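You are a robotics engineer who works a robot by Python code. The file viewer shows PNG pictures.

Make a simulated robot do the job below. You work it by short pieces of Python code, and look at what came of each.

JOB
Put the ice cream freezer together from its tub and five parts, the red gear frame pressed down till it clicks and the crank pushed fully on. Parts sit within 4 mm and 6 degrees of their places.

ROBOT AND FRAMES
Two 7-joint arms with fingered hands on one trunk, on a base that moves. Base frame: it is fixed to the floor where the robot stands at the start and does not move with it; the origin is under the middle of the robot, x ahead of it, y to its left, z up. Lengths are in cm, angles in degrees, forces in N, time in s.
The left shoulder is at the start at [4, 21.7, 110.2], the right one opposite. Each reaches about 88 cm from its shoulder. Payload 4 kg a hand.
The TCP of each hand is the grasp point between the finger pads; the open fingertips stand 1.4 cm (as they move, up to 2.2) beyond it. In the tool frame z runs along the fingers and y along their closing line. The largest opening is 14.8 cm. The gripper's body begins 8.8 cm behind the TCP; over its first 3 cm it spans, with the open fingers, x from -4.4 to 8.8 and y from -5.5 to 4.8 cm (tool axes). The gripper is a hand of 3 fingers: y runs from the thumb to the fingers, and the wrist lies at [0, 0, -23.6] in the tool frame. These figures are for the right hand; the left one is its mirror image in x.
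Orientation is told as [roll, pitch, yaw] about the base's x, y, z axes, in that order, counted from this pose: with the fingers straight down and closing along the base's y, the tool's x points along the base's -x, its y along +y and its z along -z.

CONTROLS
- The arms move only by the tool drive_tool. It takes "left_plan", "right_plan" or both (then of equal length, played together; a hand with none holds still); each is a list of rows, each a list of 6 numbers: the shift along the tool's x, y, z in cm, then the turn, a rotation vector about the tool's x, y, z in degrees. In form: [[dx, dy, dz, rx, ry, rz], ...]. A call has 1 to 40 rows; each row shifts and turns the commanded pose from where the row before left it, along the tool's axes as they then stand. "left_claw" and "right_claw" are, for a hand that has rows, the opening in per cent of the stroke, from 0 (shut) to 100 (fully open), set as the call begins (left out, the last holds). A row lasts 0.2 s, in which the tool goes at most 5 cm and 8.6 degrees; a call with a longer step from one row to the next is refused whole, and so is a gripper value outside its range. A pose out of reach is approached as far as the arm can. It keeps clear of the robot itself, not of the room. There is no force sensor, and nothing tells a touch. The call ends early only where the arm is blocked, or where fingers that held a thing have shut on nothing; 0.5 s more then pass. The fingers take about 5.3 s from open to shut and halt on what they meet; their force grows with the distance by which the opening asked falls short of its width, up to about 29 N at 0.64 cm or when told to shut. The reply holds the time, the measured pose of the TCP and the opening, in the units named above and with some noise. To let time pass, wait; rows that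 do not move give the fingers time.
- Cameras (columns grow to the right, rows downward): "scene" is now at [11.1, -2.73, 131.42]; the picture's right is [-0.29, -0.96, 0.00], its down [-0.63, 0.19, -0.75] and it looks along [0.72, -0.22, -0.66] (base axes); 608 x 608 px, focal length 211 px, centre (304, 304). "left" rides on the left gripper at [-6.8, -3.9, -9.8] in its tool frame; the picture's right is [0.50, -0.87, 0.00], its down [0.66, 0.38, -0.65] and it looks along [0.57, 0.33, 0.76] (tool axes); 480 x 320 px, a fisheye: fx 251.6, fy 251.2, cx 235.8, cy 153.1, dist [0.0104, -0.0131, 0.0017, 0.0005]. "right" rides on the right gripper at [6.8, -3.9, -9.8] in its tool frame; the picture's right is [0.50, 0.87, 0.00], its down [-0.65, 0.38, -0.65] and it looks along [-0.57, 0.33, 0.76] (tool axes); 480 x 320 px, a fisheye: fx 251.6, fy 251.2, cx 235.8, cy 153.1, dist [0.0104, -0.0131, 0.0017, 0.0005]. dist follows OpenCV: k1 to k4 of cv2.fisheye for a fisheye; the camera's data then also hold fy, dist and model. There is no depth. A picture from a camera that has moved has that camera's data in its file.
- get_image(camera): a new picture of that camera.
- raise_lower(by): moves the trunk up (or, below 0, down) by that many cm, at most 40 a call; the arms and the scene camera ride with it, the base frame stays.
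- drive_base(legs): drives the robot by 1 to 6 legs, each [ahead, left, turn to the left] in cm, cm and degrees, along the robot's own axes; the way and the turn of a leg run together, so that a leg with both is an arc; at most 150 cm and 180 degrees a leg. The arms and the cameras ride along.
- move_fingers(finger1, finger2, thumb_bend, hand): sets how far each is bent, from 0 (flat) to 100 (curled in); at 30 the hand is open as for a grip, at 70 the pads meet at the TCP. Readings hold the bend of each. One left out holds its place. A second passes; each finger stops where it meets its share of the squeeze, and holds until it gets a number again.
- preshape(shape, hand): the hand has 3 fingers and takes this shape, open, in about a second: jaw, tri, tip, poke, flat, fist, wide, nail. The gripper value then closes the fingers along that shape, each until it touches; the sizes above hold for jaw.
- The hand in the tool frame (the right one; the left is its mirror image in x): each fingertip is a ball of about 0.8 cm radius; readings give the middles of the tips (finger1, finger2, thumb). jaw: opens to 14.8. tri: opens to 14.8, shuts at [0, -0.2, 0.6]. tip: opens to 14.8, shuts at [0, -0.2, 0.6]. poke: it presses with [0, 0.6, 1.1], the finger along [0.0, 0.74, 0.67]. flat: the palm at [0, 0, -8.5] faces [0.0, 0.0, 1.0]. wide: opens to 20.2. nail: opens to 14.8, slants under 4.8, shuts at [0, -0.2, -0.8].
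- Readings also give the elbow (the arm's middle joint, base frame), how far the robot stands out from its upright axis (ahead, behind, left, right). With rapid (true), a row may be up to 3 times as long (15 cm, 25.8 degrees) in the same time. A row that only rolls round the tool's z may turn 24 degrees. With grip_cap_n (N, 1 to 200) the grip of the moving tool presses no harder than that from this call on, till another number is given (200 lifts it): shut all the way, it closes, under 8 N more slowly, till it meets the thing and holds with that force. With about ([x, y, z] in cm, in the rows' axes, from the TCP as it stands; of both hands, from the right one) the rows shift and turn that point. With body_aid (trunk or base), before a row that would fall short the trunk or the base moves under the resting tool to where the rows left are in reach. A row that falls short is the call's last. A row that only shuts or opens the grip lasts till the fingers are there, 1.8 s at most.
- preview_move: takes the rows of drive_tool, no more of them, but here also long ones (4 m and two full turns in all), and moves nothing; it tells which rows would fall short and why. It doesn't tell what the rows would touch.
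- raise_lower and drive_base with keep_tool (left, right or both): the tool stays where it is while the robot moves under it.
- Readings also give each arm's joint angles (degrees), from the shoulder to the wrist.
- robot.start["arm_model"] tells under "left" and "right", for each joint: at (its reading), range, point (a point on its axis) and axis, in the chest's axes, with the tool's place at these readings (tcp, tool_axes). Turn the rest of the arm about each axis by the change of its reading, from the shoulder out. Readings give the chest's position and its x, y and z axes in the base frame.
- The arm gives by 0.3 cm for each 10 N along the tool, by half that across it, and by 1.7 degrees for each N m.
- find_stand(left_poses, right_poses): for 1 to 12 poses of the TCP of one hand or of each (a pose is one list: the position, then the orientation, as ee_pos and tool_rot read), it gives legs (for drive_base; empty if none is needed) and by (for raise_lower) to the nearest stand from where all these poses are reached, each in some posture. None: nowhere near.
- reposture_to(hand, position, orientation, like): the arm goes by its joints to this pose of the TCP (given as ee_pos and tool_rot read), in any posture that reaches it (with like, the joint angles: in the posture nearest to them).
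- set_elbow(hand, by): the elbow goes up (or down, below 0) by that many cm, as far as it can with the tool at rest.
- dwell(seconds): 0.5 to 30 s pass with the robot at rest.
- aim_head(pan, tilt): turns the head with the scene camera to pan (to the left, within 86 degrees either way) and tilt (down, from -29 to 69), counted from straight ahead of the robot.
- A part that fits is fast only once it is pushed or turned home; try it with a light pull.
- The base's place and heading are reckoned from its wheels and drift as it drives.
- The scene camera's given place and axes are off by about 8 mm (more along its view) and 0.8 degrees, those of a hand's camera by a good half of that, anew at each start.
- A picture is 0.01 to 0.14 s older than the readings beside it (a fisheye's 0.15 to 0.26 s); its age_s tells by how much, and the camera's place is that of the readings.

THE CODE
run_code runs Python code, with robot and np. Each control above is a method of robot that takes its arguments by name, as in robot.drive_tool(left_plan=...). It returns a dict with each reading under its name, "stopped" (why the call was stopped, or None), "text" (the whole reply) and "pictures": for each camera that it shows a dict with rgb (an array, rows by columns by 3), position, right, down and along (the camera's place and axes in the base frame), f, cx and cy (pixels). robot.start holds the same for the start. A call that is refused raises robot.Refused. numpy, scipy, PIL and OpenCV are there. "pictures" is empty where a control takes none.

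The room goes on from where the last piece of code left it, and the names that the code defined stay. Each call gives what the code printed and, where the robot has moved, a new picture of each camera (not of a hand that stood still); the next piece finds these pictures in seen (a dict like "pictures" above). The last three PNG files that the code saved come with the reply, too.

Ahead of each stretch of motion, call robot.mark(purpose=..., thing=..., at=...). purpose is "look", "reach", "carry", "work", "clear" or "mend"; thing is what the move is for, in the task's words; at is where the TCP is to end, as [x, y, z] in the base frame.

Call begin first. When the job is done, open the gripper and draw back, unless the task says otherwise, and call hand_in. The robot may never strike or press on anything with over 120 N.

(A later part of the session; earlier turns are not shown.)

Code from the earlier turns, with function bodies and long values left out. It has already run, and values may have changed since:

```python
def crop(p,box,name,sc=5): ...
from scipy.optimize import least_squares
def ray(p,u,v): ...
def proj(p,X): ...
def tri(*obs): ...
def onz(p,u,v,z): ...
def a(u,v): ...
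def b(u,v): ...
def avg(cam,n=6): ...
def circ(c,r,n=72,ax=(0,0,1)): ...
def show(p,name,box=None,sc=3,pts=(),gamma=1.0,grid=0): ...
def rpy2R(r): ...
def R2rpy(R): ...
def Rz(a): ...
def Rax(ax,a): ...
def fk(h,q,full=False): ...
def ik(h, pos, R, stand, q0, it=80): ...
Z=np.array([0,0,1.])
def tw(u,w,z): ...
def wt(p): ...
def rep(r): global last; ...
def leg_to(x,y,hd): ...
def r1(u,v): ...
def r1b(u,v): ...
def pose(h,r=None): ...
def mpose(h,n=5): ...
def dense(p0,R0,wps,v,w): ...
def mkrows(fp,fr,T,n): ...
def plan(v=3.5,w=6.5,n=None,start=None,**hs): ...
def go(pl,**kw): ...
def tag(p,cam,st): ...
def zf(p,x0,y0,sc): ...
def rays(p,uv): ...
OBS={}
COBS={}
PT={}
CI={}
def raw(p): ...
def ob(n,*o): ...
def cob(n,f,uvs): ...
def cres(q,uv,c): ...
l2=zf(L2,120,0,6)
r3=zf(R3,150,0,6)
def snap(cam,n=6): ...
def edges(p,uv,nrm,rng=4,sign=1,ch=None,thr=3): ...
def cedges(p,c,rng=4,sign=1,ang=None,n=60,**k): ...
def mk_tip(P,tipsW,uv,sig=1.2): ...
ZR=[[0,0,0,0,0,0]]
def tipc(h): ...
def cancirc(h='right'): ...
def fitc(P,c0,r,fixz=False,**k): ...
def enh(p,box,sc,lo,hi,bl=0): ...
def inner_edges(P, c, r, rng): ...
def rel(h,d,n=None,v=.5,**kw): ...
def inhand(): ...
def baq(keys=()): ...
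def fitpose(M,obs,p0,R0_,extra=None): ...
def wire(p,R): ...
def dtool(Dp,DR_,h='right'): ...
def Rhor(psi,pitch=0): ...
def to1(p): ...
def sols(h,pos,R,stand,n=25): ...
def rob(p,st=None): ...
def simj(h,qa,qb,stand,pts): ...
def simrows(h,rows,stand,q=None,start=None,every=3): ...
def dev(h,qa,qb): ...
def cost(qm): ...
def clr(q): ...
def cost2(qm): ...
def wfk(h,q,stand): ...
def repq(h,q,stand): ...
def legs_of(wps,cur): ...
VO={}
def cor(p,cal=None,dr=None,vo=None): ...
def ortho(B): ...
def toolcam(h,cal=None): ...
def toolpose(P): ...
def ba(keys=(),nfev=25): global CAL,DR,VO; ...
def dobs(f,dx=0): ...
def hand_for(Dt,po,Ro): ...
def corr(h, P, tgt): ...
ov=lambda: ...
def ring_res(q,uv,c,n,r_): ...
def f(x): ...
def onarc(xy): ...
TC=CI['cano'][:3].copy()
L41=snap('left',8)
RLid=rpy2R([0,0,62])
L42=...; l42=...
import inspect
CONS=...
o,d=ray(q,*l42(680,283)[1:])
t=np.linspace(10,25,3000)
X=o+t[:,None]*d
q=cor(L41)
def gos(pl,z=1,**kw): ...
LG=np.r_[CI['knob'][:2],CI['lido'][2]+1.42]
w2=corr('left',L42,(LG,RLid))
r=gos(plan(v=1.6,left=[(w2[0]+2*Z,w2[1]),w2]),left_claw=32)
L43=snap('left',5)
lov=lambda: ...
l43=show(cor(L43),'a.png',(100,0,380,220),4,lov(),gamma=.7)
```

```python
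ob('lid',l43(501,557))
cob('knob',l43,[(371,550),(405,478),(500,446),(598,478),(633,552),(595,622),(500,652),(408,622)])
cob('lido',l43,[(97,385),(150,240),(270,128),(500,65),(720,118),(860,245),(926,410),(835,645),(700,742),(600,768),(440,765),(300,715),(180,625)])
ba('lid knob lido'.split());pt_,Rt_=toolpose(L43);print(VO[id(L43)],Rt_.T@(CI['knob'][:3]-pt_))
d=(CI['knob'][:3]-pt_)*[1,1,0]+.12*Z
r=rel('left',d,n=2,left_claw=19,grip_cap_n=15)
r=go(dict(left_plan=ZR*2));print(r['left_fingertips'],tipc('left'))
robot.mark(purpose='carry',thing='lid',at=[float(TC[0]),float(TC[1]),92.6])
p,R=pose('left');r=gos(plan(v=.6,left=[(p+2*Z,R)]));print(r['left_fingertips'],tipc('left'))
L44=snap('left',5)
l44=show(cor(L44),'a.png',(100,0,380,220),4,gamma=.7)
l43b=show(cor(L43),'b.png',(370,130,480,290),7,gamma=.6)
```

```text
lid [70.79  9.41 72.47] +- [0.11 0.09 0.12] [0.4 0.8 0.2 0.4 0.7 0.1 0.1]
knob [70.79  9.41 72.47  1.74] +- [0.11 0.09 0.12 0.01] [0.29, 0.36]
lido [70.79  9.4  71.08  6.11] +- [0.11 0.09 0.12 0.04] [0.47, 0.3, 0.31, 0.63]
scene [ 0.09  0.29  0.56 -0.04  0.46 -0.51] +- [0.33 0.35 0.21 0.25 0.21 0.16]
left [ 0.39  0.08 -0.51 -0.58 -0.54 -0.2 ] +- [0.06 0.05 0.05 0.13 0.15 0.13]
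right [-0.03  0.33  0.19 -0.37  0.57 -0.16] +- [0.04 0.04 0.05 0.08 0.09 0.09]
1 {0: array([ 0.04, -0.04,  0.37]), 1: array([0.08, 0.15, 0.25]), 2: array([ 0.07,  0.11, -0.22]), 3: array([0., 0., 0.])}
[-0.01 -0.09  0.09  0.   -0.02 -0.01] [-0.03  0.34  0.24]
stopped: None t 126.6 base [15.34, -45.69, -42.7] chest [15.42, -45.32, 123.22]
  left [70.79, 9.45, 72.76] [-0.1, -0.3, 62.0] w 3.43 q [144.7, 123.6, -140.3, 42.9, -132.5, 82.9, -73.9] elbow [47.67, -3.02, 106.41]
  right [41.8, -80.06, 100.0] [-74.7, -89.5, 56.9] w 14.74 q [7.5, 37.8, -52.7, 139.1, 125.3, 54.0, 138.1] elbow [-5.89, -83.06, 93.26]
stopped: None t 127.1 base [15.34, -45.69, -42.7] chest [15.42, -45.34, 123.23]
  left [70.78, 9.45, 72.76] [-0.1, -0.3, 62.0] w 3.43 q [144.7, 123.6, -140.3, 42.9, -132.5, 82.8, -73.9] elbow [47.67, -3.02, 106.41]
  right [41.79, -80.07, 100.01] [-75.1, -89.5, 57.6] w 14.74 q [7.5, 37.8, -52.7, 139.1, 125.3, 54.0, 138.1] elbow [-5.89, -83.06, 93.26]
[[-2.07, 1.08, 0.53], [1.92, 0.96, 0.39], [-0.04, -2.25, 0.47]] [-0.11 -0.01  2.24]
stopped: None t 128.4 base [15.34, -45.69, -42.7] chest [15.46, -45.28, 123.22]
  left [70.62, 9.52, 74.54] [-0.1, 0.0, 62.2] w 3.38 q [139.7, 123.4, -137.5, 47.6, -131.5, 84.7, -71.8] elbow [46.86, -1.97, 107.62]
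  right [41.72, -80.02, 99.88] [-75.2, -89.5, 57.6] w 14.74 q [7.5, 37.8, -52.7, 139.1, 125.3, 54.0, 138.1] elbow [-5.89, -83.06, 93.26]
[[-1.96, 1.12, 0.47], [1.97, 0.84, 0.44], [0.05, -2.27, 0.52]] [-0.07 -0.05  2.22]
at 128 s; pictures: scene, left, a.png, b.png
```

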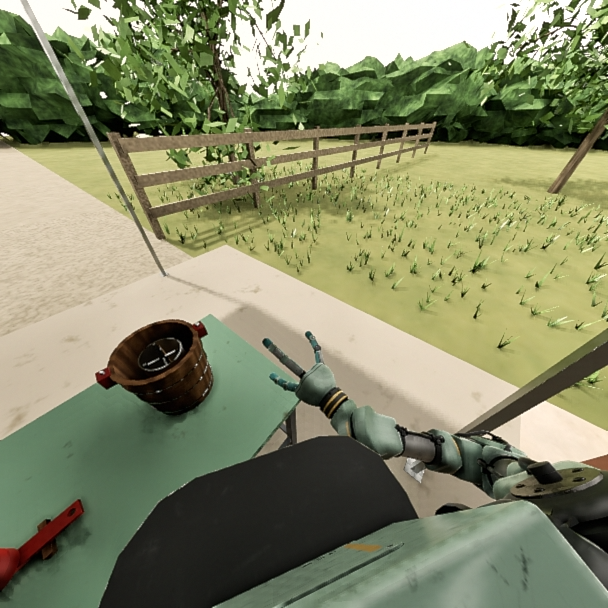

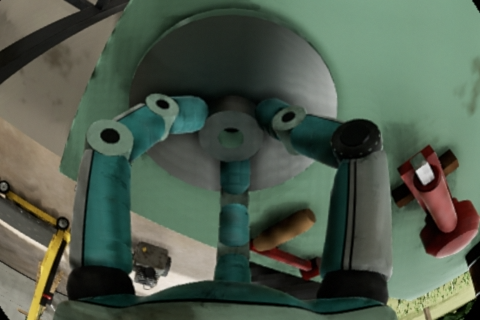

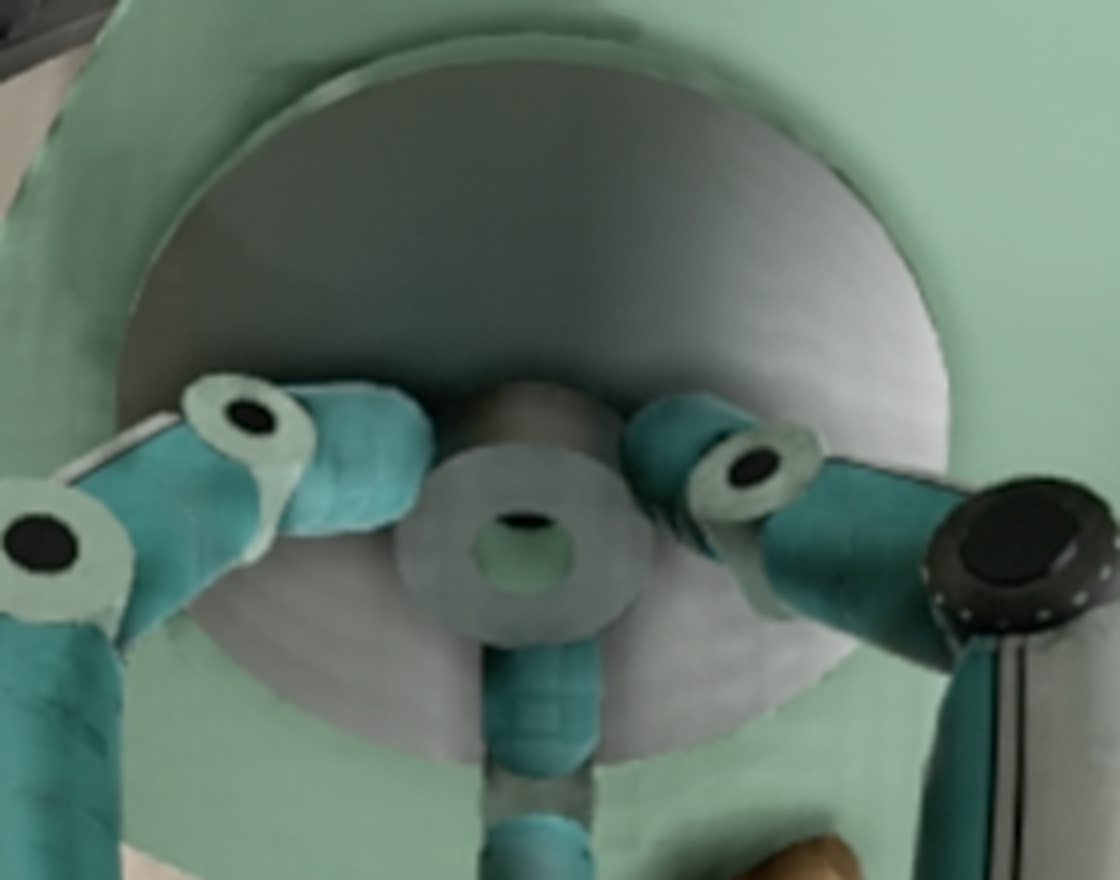

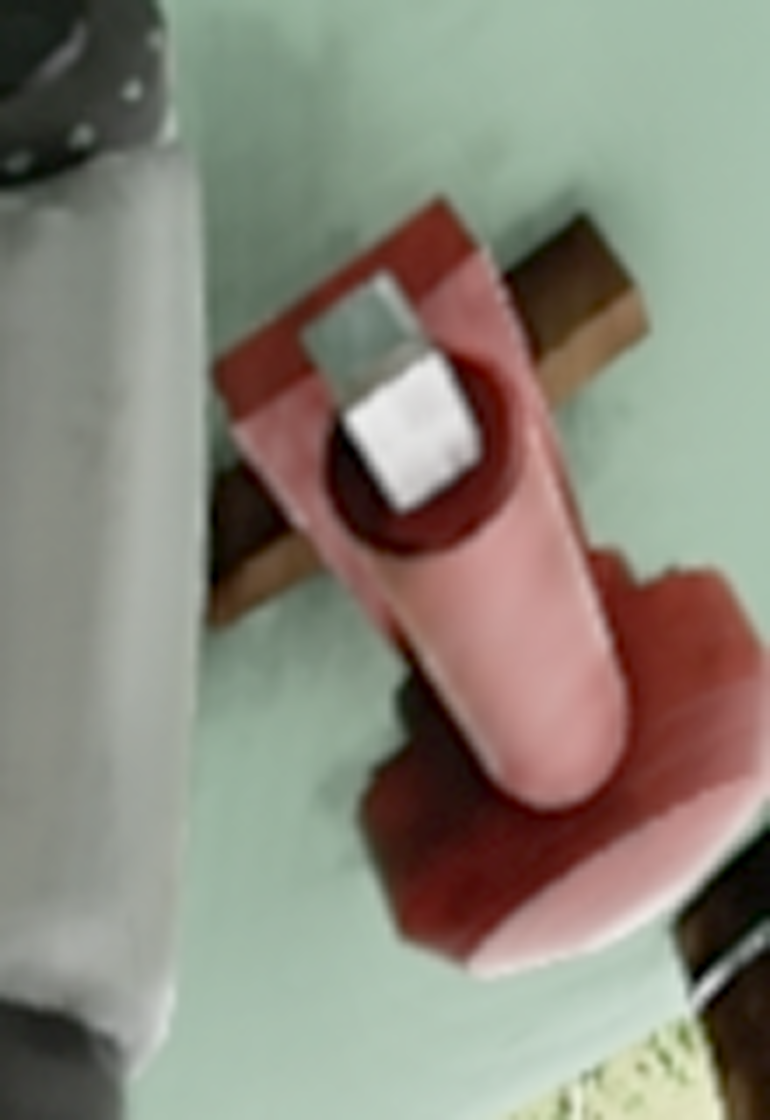

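```python
TC=CI['cano'][:3].copy();p,R=pose('left');RLid=rpy2R([0,0,60])
pl=plan(v=3.2,left=[(p+[0,-4,10],R),([73,-25,97],RLid),([76.3,-50,101],RLid),(np.r_[TC[:2],99],RLid)]);pv=robot.preview_move(**pl);print(pv['text'])
if pv['text'].startswith('every'):
    r=gos(pl);print(r['left_fingertips'],tipc('left'))
    L45=snap('left',8);R45=snap('right',5);S45=snap('scene',5)
    tov=lambda:[circ(CI['rimo'][:3],CI['rimo'][3],150),circ(CI['rim'][:3],CI['rim'][3],150),circ(CI['cano'][:3],CI['cano'][3]),[PT[k] for k in ('pinL','pinR')]]
    l45=show(cor(L45),'a.png',(40,0,440,240),3.5,tov(),gamma=.6)
    r45=show(cor(R45),'c.png',(290,10,410,130),8,[[PT['stop']]],gamma=.6)
    s45=show(cor(S45),'b.png',(90,300,220,400),8,[circ(TC,5.86)],gamma=.6)
```

```text
every row is in reach
left fingertips at the last pose, as now bent (base frame): [[77.6, -63.3, 98.7], [75.7, -66.9, 98.7], [79.5, -66.7, 98.7]]
stopped: None t 135.7 base [15.34, -45.69, -42.7] chest [15.53, -45.58, 123.23]
  left [77.33, -65.48, 99.09] [-0.2, 0.0, 60.2] w 3.38 q [101.2, 35.5, -112.2, 74.2, -104.5, 92.5, 20.7] elbow [68.44, -38.96, 128.08]
  right [41.67, -80.06, 99.9] [-72.4, -89.4, 54.7] w 14.74 q [7.4, 37.8, -52.7, 139.2, 125.1, 53.9, 138.1] elbow [-5.73, -83.26, 93.32]
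[[-2.0, 1.05, 0.55], [1.97, 0.84, 0.44], [0.05, -2.27, 0.52]] [-0.07 -0.05  2.22]
at 136 s; pictures: scene, left, a.png, c.png, b.png
```

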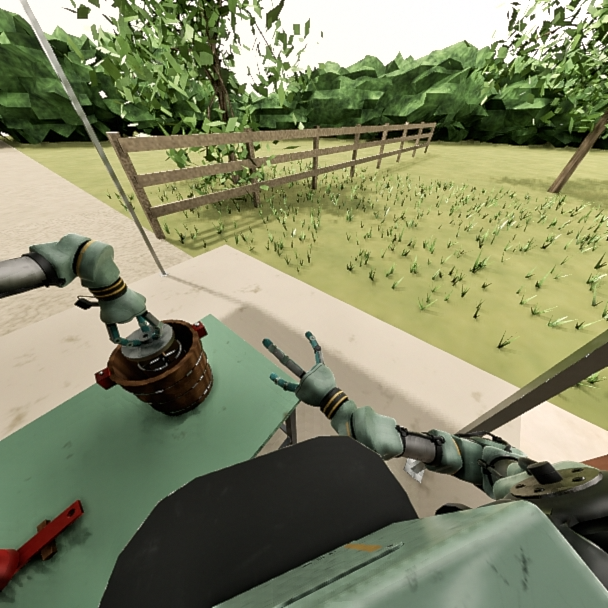

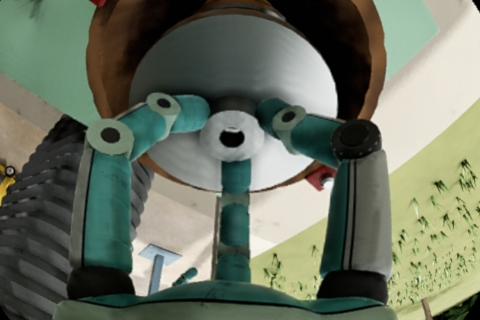

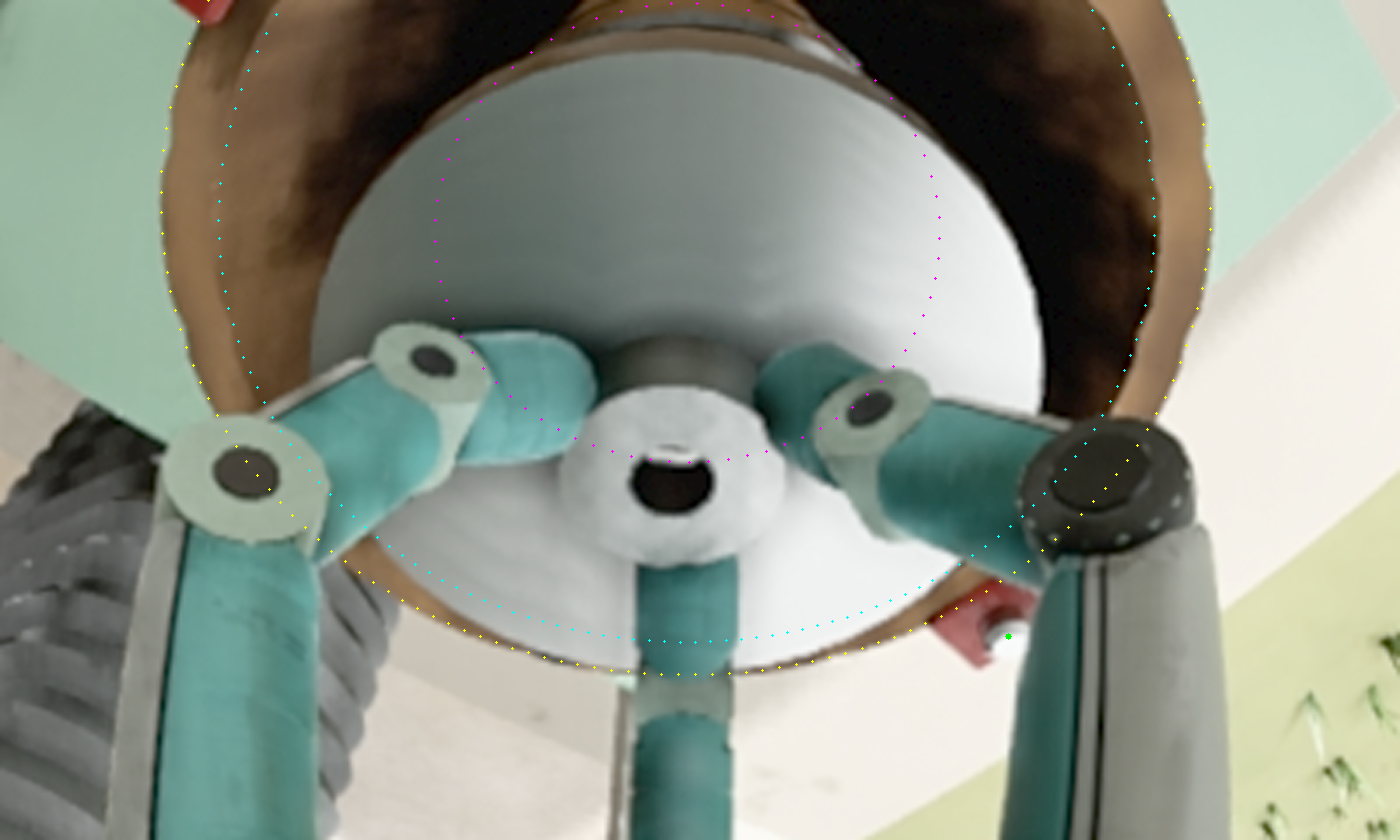

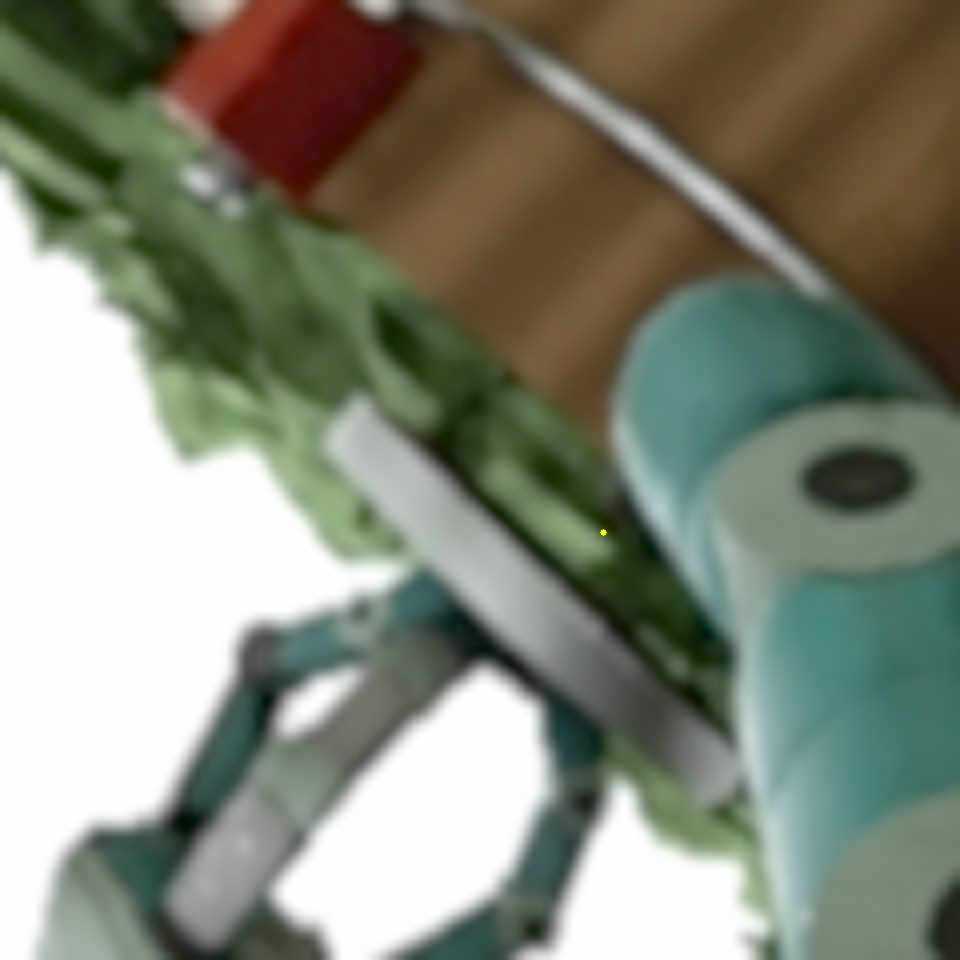

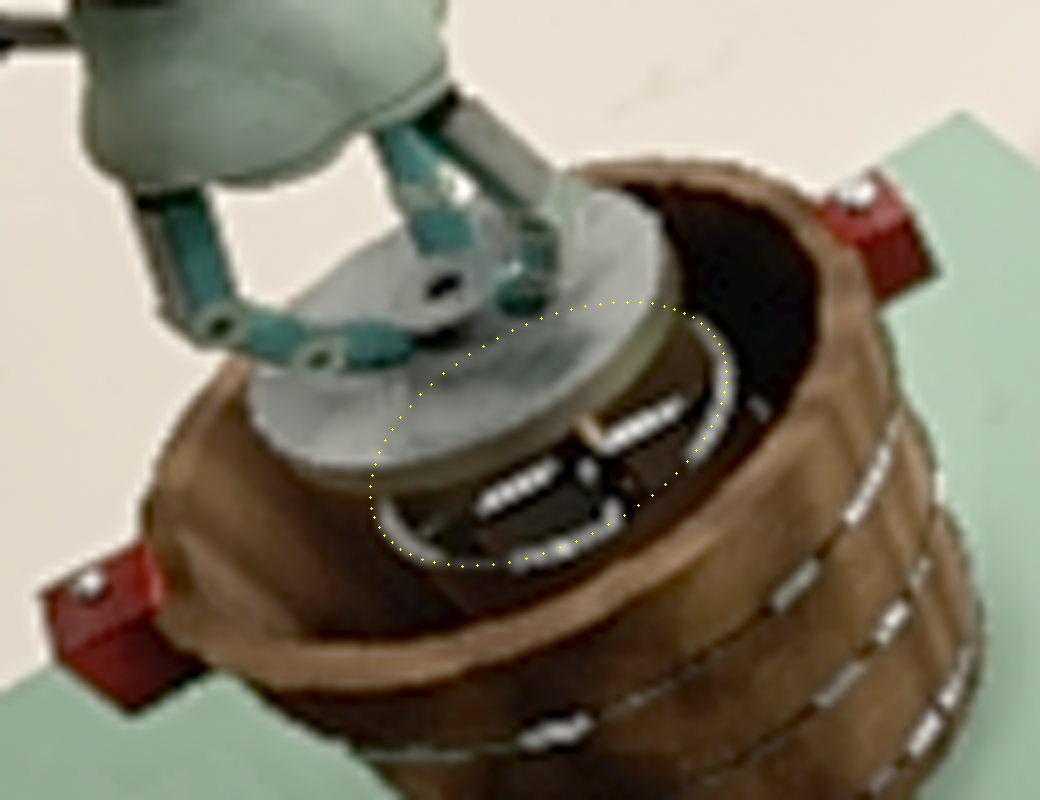

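```python
def tubfit(P,ang,rng=4,extra=()):
    q=cor(P);c=CI['rimo'].copy()
    e=cedges(P,c,rng=rng,sign=1,ch=(0,1,0),ang=ang,n=120)
    for i in range(3):
        f=least_squares(lambda x:np.r_[cres(q,e,c+np.r_[x,0]),x[2]*3],np.zeros(3),loss='soft_l1',f_scale=.4);e=e[abs(f.fun[:-1])<1.2]
    print('tub offset',f.x,len(e),f.fun.std().round(2));return f.x,e
dT,e=tubfit(L45,[(95,140),(182,205),(222,243),(285,335)])
def lidfit(P,f_):
    q=cor(P);ek=np.array([f_(*k)[1:] for k in KN]);eo=np.array([f_(*k)[1:] for k in LO]);pt_,Rt_=toolpose(P)
    def f(x):
        n=np.r_[x[3:5],1];n/=np.linalg.norm(n);return np.r_[ring_res(q,ek,x[:3],n,1.74),ring_res(q,eo,x[:3]-1.39*n,n,6.11)]
    so=least_squares(f,np.r_[pt_,0,0]);print('lid',so.x[:3],so.x[3:]*57.3,so.fun.std().round(2),'in tool',Rt_.T@(so.x[:3]-pt_));return so.x
KN=[(557,480),(590,413),(680,385),(755,415),(786,485),(755,545),(680,567),(595,540)]
LO=[(311,350),(335,245),(430,128),(560,64),(690,50),(820,74),(940,145),(1020,255),(1047,370),(945,578),(850,640),(760,664),(600,663),(490,628),(400,565)]
x=lidfit(L45,l45);hole=x[:3]-2*np.r_[x[3:5],1];print(hole,TC+dT,TC+dT-hole)
```

```text
tub offset [-0.04 -0.05  0.06] 43 0.44
lid [ 77.41 -65.47  99.1 ] [-0.72  0.12] 0.44 in tool [ 0.05 -0.04  0.15]
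[ 77.43 -65.47  97.1 ] [ 77.52 -65.62  90.8 ] [ 0.09 -0.15 -6.3 ]
at 136 s; pictures: none, as the robot has not moved
```

```python
p,R=pose('left');d=np.array([.09,-.15,0]);R1_=Rax([0,1,0],.5)@R
r=gos(plan(v=.6,left=[(p+d-1.5*Z,R1_),(p+d-3.4*Z,R1_)]));print(r['left_fingertips'])
L46=snap('left',6)
l46=show(cor(L46),'a.png',(40,0,440,240),3.5,tov(),gamma=.6)
```

```text
stopped: None t 137.9 base [15.34, -45.69, -42.7] chest [15.53, -45.59, 123.23]
  left [77.49, -65.71, 95.57] [0.2, 0.4, 60.2] w 3.38 q [97.0, 34.9, -111.6, 72.1, -104.7, 89.2, 21.0] elbow [68.47, -39.95, 126.12]
  right [41.67, -80.06, 99.9] [-71.9, -89.5, 54.2] w 14.74 q [7.4, 37.8, -52.7, 139.2, 125.1, 54.0, 138.1] elbow [-5.73, -83.26, 93.32]
[[-2.0, 1.05, 0.55], [1.97, 0.84, 0.44], [0.05, -2.27, 0.52]]
at 138 s; pictures: scene, left, a.png
```

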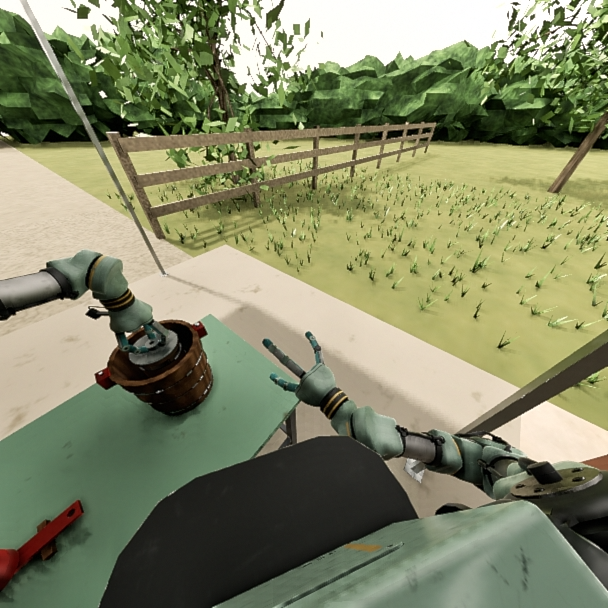

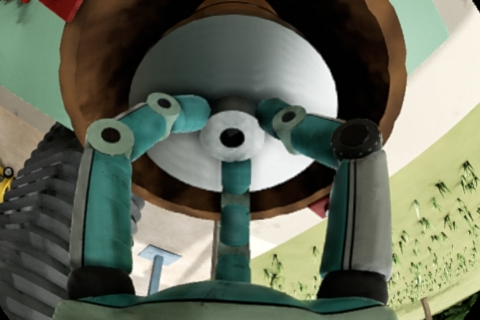

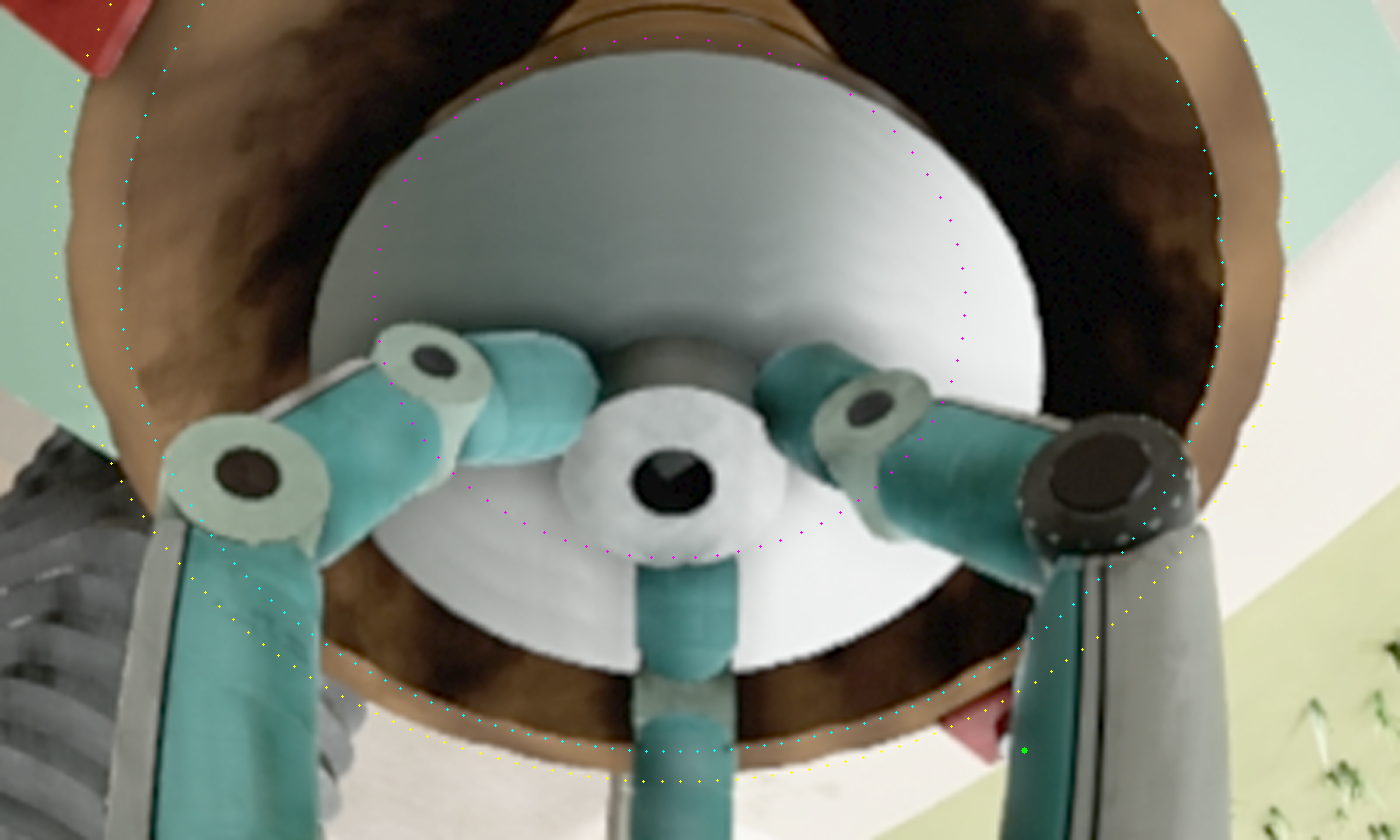

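```python
dT,e=tubfit(L46,[(90,125),(175,205),(222,243),(295,345)],rng=6);x=lidfit(L46,l46);d=(TC+dT-x[:3]);print(d)
p,R=pose('left');dd=np.clip(d*[.6,.6,0],-.1,.1)
r=gos(plan(v=.5,left=[(p+dd-1.5*Z,R),(p+dd+(d[2]+1.8)*Z,R)]));print(r['left_fingertips'])
L47=snap('left',6);S47=snap('scene',5)
dT,e=tubfit(L47,[(90,115),(175,205),(222,243),(305,350)],rng=6);l47=show(cor(L47),'a.png',(40,0,440,240),3.5,tov(),gamma=.6);x=lidfit(L47,l47);print(TC+dT-x[:3])
s47=show(cor(S47),'b.png',(90,300,220,400),8,[circ(TC,5.86)],gamma=.6)
```

```text
tub offset [ 0.05 -0.07 -0.22] 42 0.37
lid [ 77.78 -65.69  95.49] [-0.14  0.18] 0.44 in tool [ 0.05 -0.04  0.15]
[-0.17  0.05 -4.97]
stopped: None t 140.4 base [15.34, -45.69, -42.7] chest [15.53, -45.59, 123.23]
  left [77.55, -65.72, 92.64] [0.2, 0.4, 60.2] w 3.42 q [93.6, 34.6, -111.3, 71.3, -105.3, 86.1, 22.3] elbow [68.71, -39.96, 123.96]
  right [41.67, -80.06, 99.9] [-72.3, -89.5, 54.5] w 14.74 q [7.4, 37.8, -52.7, 139.2, 125.1, 53.9, 138.1] elbow [-5.73, -83.26, 93.32]
[[-2.09, 0.93, 0.56], [1.97, 0.84, 0.44], [0.05, -2.27, 0.52]]
tub offset [ 0.18 -0.17  0.06] 37 0.3
lid [ 77.76 -65.78  92.62] [-0.27  0.21] 0.44 in tool [ 0.05 -0.04  0.15]
[-0.02  0.05 -1.82]
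at 140 s; pictures: scene, left, a.png, b.png
```

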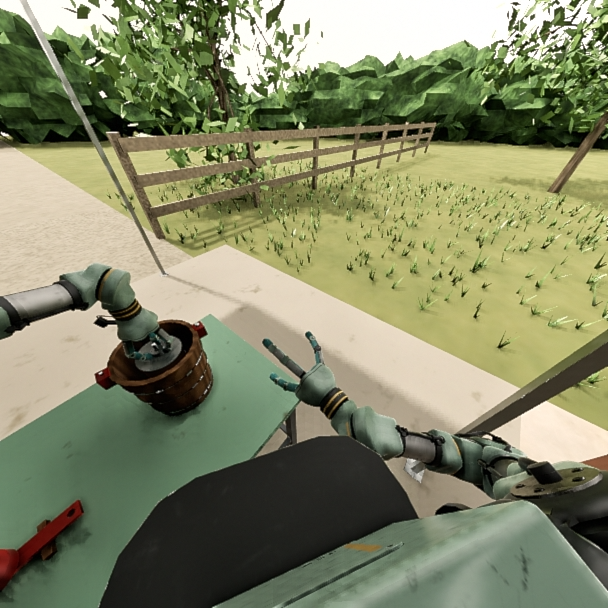

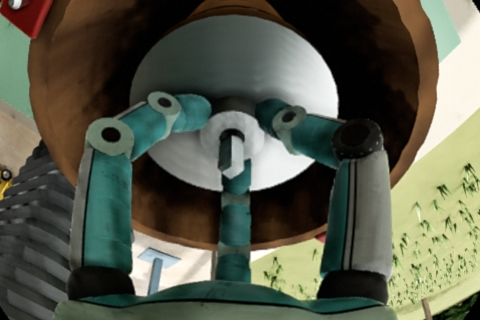

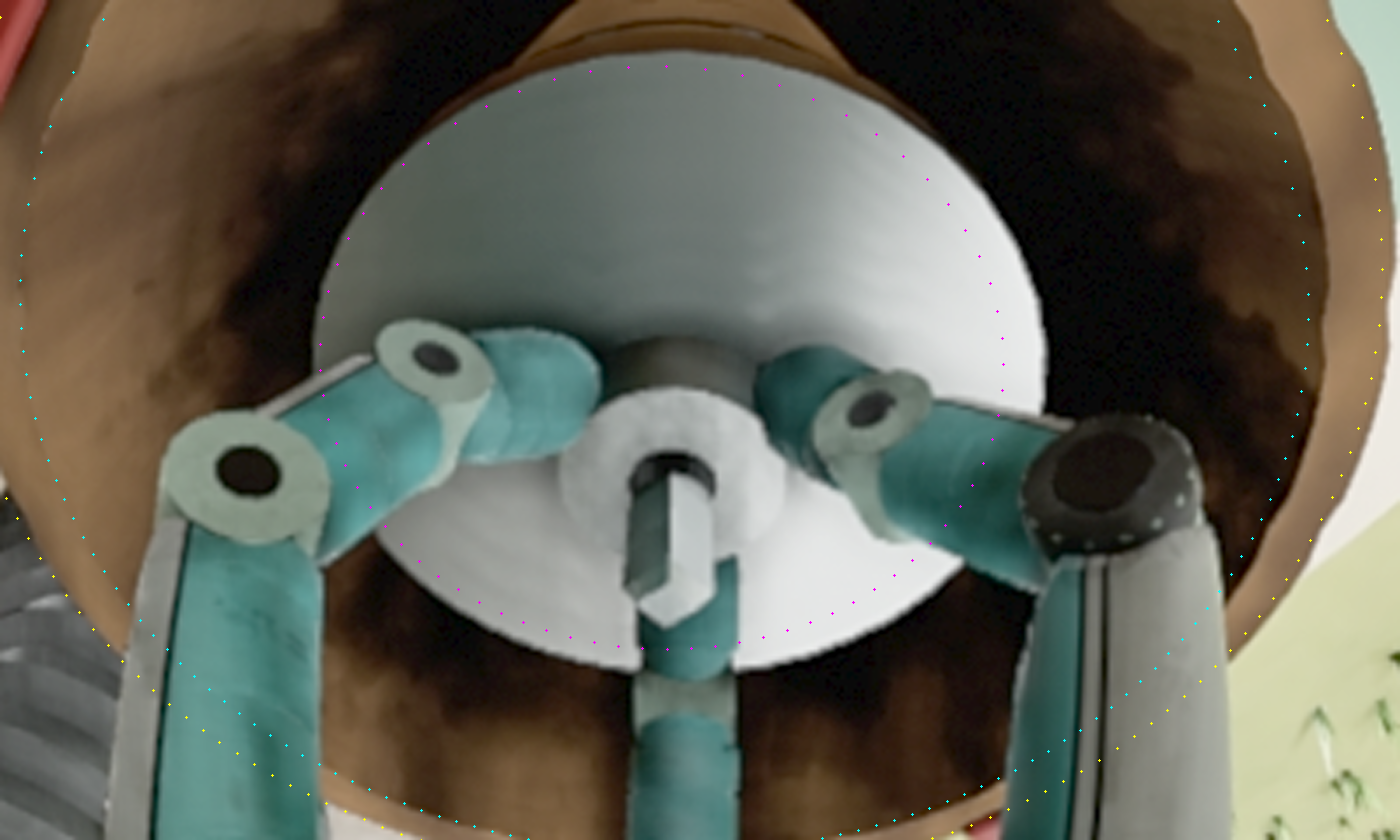

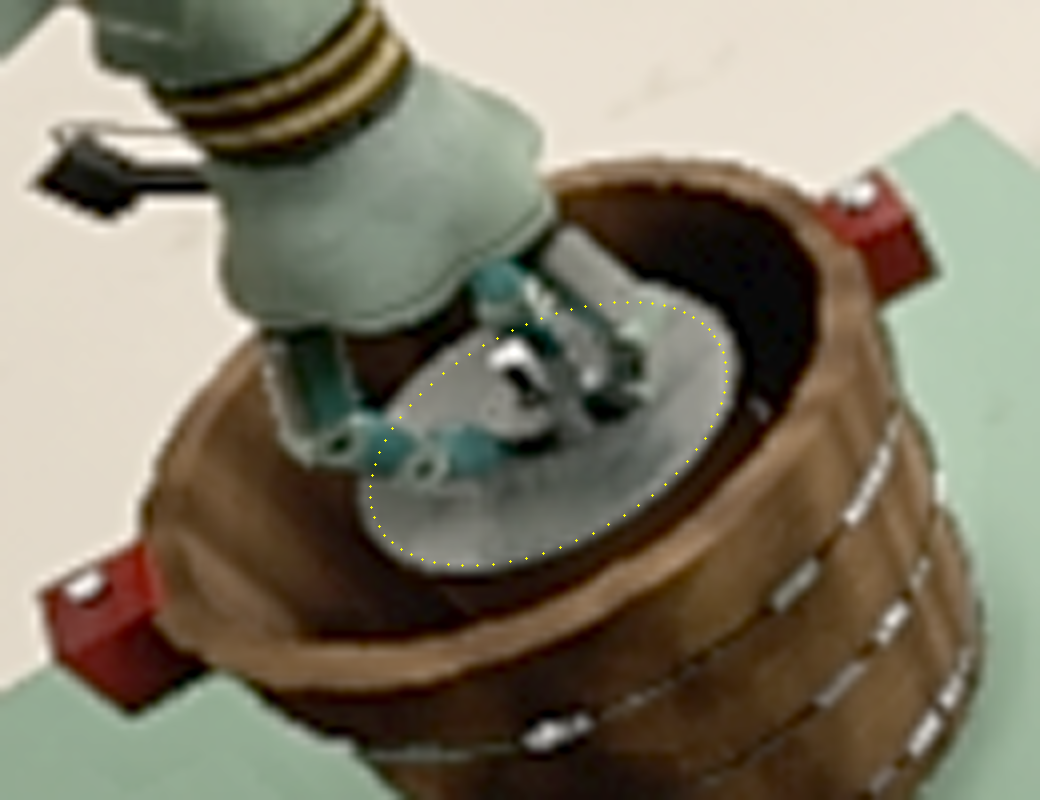

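```python
robot.mark(purpose='work',thing='lid',at=[float(TC[0]),float(TC[1]),92.4])
p,R=pose('left');r=gos(plan(n=2,left=[(p-.4*Z,R)]));print(r['left_fingertips'])
L48=snap('left',6);dT,e=tubfit(L48,[(90,115),(175,205),(222,243),(305,350)],rng=6);l48=zf(L48,40,0,3.5);x=lidfit(L48,l48);print(TC+dT-x[:3])
robot.mark(purpose='clear',thing='lid',at=(p+10*Z).tolist())
rel('left',[0,0,.6],n=2,left_claw=45,grip_cap_n=200)
p,R=pose('left');r=gos(plan(v=2.2,left=[(p+5*Z,R),(p+[0,1,11],Rz(-15)@R)]),left_claw=80)
L49=snap('left',8);S49=snap('scene',5)
l49=show(cor(L49),'a.png',(40,0,440,240),3.5,tov(),gamma=.6)
s49=show(cor(S49),'b.png',(90,300,220,400),8,gamma=.6)
```

```text
stopped: None t 141.1 base [15.34, -45.69, -42.7] chest [15.48, -45.52, 123.28]
  left [77.33, -65.58, 92.53] [0.1, 0.4, 60.2] w 3.44 q [93.4, 34.7, -111.3, 71.4, -105.4, 85.9, 22.5] elbow [68.91, -40.05, 123.79]
  right [41.62, -80.04, 99.92] [-75.9, -89.6, 58.1] w 14.74 q [7.4, 37.8, -52.7, 139.2, 125.1, 53.9, 138.1] elbow [-5.73, -83.26, 93.32]
[[-2.09, 0.93, 0.56], [1.97, 0.84, 0.44], [0.05, -2.27, 0.52]]
tub offset [ 0.1  -0.14 -0.15] 37 0.27
lid [ 77.58 -65.69  92.24] [-0.37  0.39] 0.44 in tool [ 0.05 -0.04  0.15]
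[ 0.08 -0.02 -1.65]
stopped: None t 142.1 base [15.34, -45.69, -42.7] chest [15.52, -45.54, 123.28]
  left [77.39, -65.62, 92.77] [0.1, 0.4, 60.2] w 5.99 q [93.8, 34.7, -111.3, 71.7, -105.4, 86.3, 22.5] elbow [68.68, -39.73, 124.19]
  right [41.66, -80.06, 99.92] [-74.3, -89.6, 56.6] w 14.74 q [7.4, 37.8, -52.7, 139.2, 125.2, 54.0, 138.1] elbow [-5.73, -83.26, 93.32]
stopped: None t 144.1 base [15.34, -45.69, -42.7] chest [15.52, -45.54, 123.28]
  left [77.43, -64.64, 103.93] [0.3, 0.3, 45.2] w 11.52 q [106.5, 36.0, -113.3, 73.7, -102.6, 97.6, 1.7] elbow [68.11, -38.44, 130.82]
  right [41.66, -80.06, 99.9] [-72.4, -89.6, 54.8] w 14.74 q [7.4, 37.8, -52.7, 139.2, 125.2, 53.9, 138.1] elbow [-5.73, -83.26, 93.32]
at 144 s; pictures: scene, left, a.png, b.png
```

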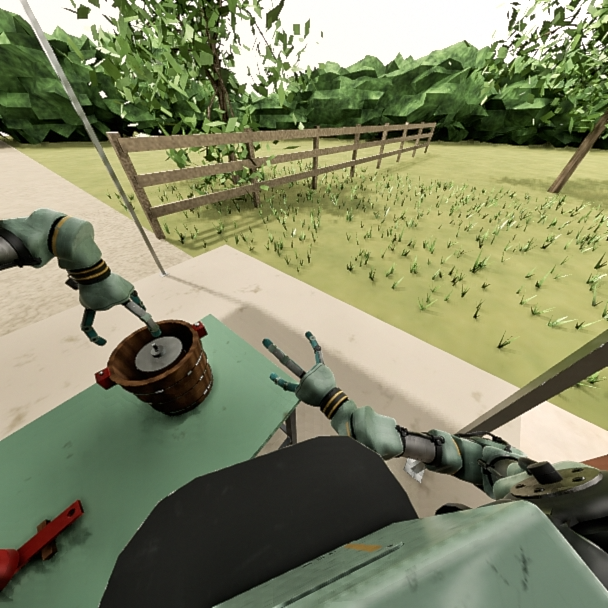

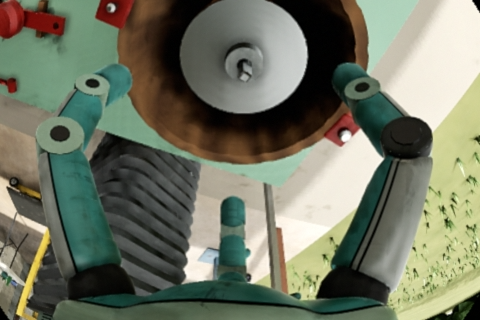

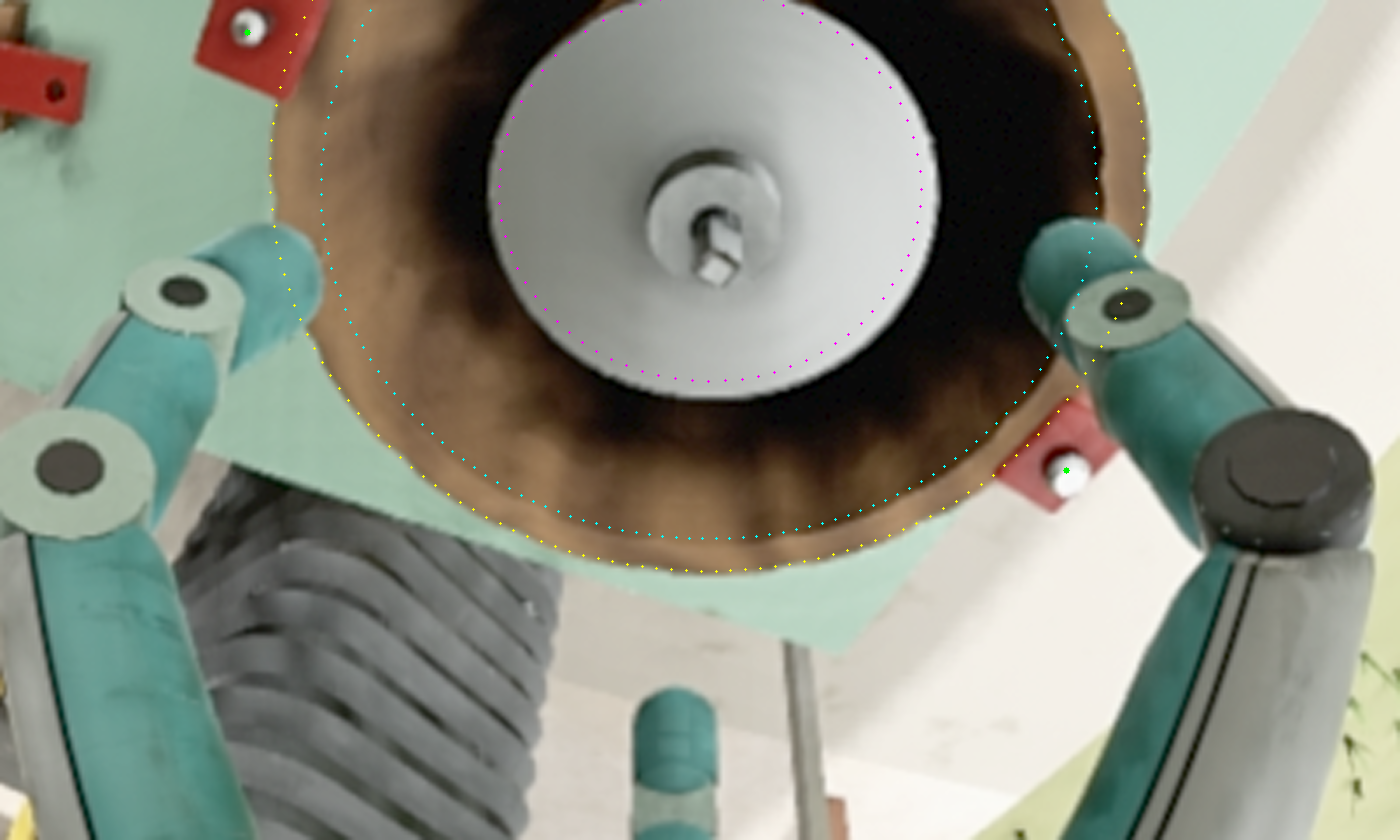

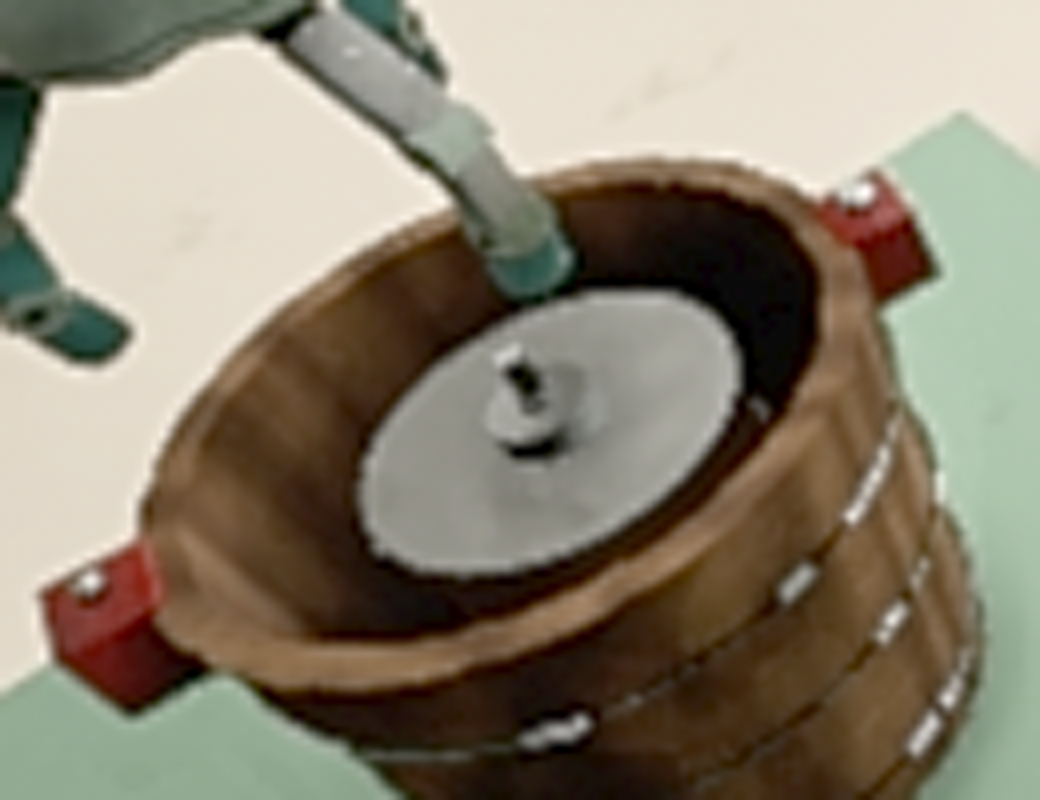

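```python
ob('pinL',l49(245,25));ob('pinR',l49(1071,480));ob('lugL1',l49(193,58));ob('lugR1',l49(1055,515));ob('hole',l49(56,90))
dT,e=tubfit(L49,[(88,105),(128,238),(285,320)],rng=4);COBS['rimo'].append((L49,e))
OBS['stop']=[];ob('stop',l49(717,272),s49(508,352))
ba('pinL pinR rimo stop hole'.split())
KN=[(648,225),(670,182),(715,165),(760,182),(781,225),(668,268)];LO=[(488,200),(505,110),(560,35),(850,30),(915,100),(941,200),(915,295),(830,375),(715,401),(600,372),(520,295)]
x=lidfit(L49,l49);print(x[:3]-CI['cano'][:3])
FD=PT['shaft']-PT['hole'];FD[2]=0;FD/=np.linalg.norm(FD);FA=np.degrees(np.arctan2(FD[1],FD[0]));FC=PT['hole']+12.35*FD;print(FA,FC)
RF=rpy2R([0,0,FA-60])
robot.mark(purpose='reach',thing='gear frame',at=[float(FC[0]),float(FC[1]),74.5])
pl=plan(v=3.5,left=[([75.5,-42,102],rpy2R([0,0,33])),(np.r_[FC[:2],89],RF)]);pv=robot.preview_move(**pl);print(pv['text'])
if pv['text'].startswith('every'):
    r=gos(pl,left_claw=100)
    L50=snap('left',8)
    l50=show(cor(L50),'a.png',(60,0,420,170),4,[[PT['hole'],PT['shaft'],PT['hend']]],gamma=.7)
```

```text
tub offset [ 0.04 -0.08  0.18] 54 0.41
pinL [ 80.98 -53.69  94.39] +- [0.07 0.08 0.09] [0.6 0.7 0.3 0.9 0.4 0.3 0.7 0.7]
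pinR [ 74.24 -77.43  94.44] +- [0.09 0.07 0.09] [1.1 0.6 0.8 0.1 0.9 0.1 0.3 1.3]
rimo [ 77.6  -65.53  93.48  11.36] +- [0.07 0.06 0.09 0.04] [0.39, 0.34, 0.37, 0.36, 0.48, 0.41, 0.42]
stop [ 77.43 -65.67  94.99] +- [0.11 0.08 0.21] [0.  0.1]
hole [ 71.59 -31.27  72.44] +- [0.12 0.12 0.17] [0.1 0.3 0.1 0.5 0.5 0.5]
scene [ 0.09  0.33  0.57  0.    0.44 -0.53] +- [0.33 0.34 0.2  0.25 0.21 0.15]
left [ 0.38  0.1  -0.49 -0.49 -0.49 -0.28] +- [0.05 0.04 0.05 0.12 0.13 0.13]
right [-0.03  0.34  0.19 -0.38  0.56 -0.15] +- [0.04 0.04 0.05 0.08 0.09 0.09]
3 {0: array([ 0.06, -0.09,  0.39]), 1: array([0.09, 0.12, 0.27]), 2: array([ 0.1 ,  0.07, -0.21]), 3: array([0., 0., 0.])}
lid [ 77.56 -65.6   92.66] [0.03 1.46] 0.59 in tool [ 0.58 -0.66 10.92]
[-0.03 -0.    1.87]
81.32891747132585 [ 73.46 -19.06  72.44]
every row is in reach
left fingertips at the last pose, as now bent (base frame): [[77.9, -14.0, 88.3], [67.0, -18.1, 88.3], [76.1, -25.4, 88.3]]
stopped: None t 148.6 base [15.34, -45.69, -42.7] chest [15.41, -45.41, 123.24]
  left [73.45, -19.3, 88.99] [0.0, 0.4, 21.1] w 14.82 q [114.6, 106.0, -127.0, 106.5, -128.6, 95.1, -51.5] elbow [52.56, -1.73, 118.24]
  right [41.73, -80.03, 99.93] [-72.4, -89.6, 54.8] w 14.74 q [7.5, 37.7, -52.7, 139.1, 125.3, 53.9, 138.1] elbow [-5.73, -83.26, 93.32]
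at 149 s; pictures: scene, left, a.png
```

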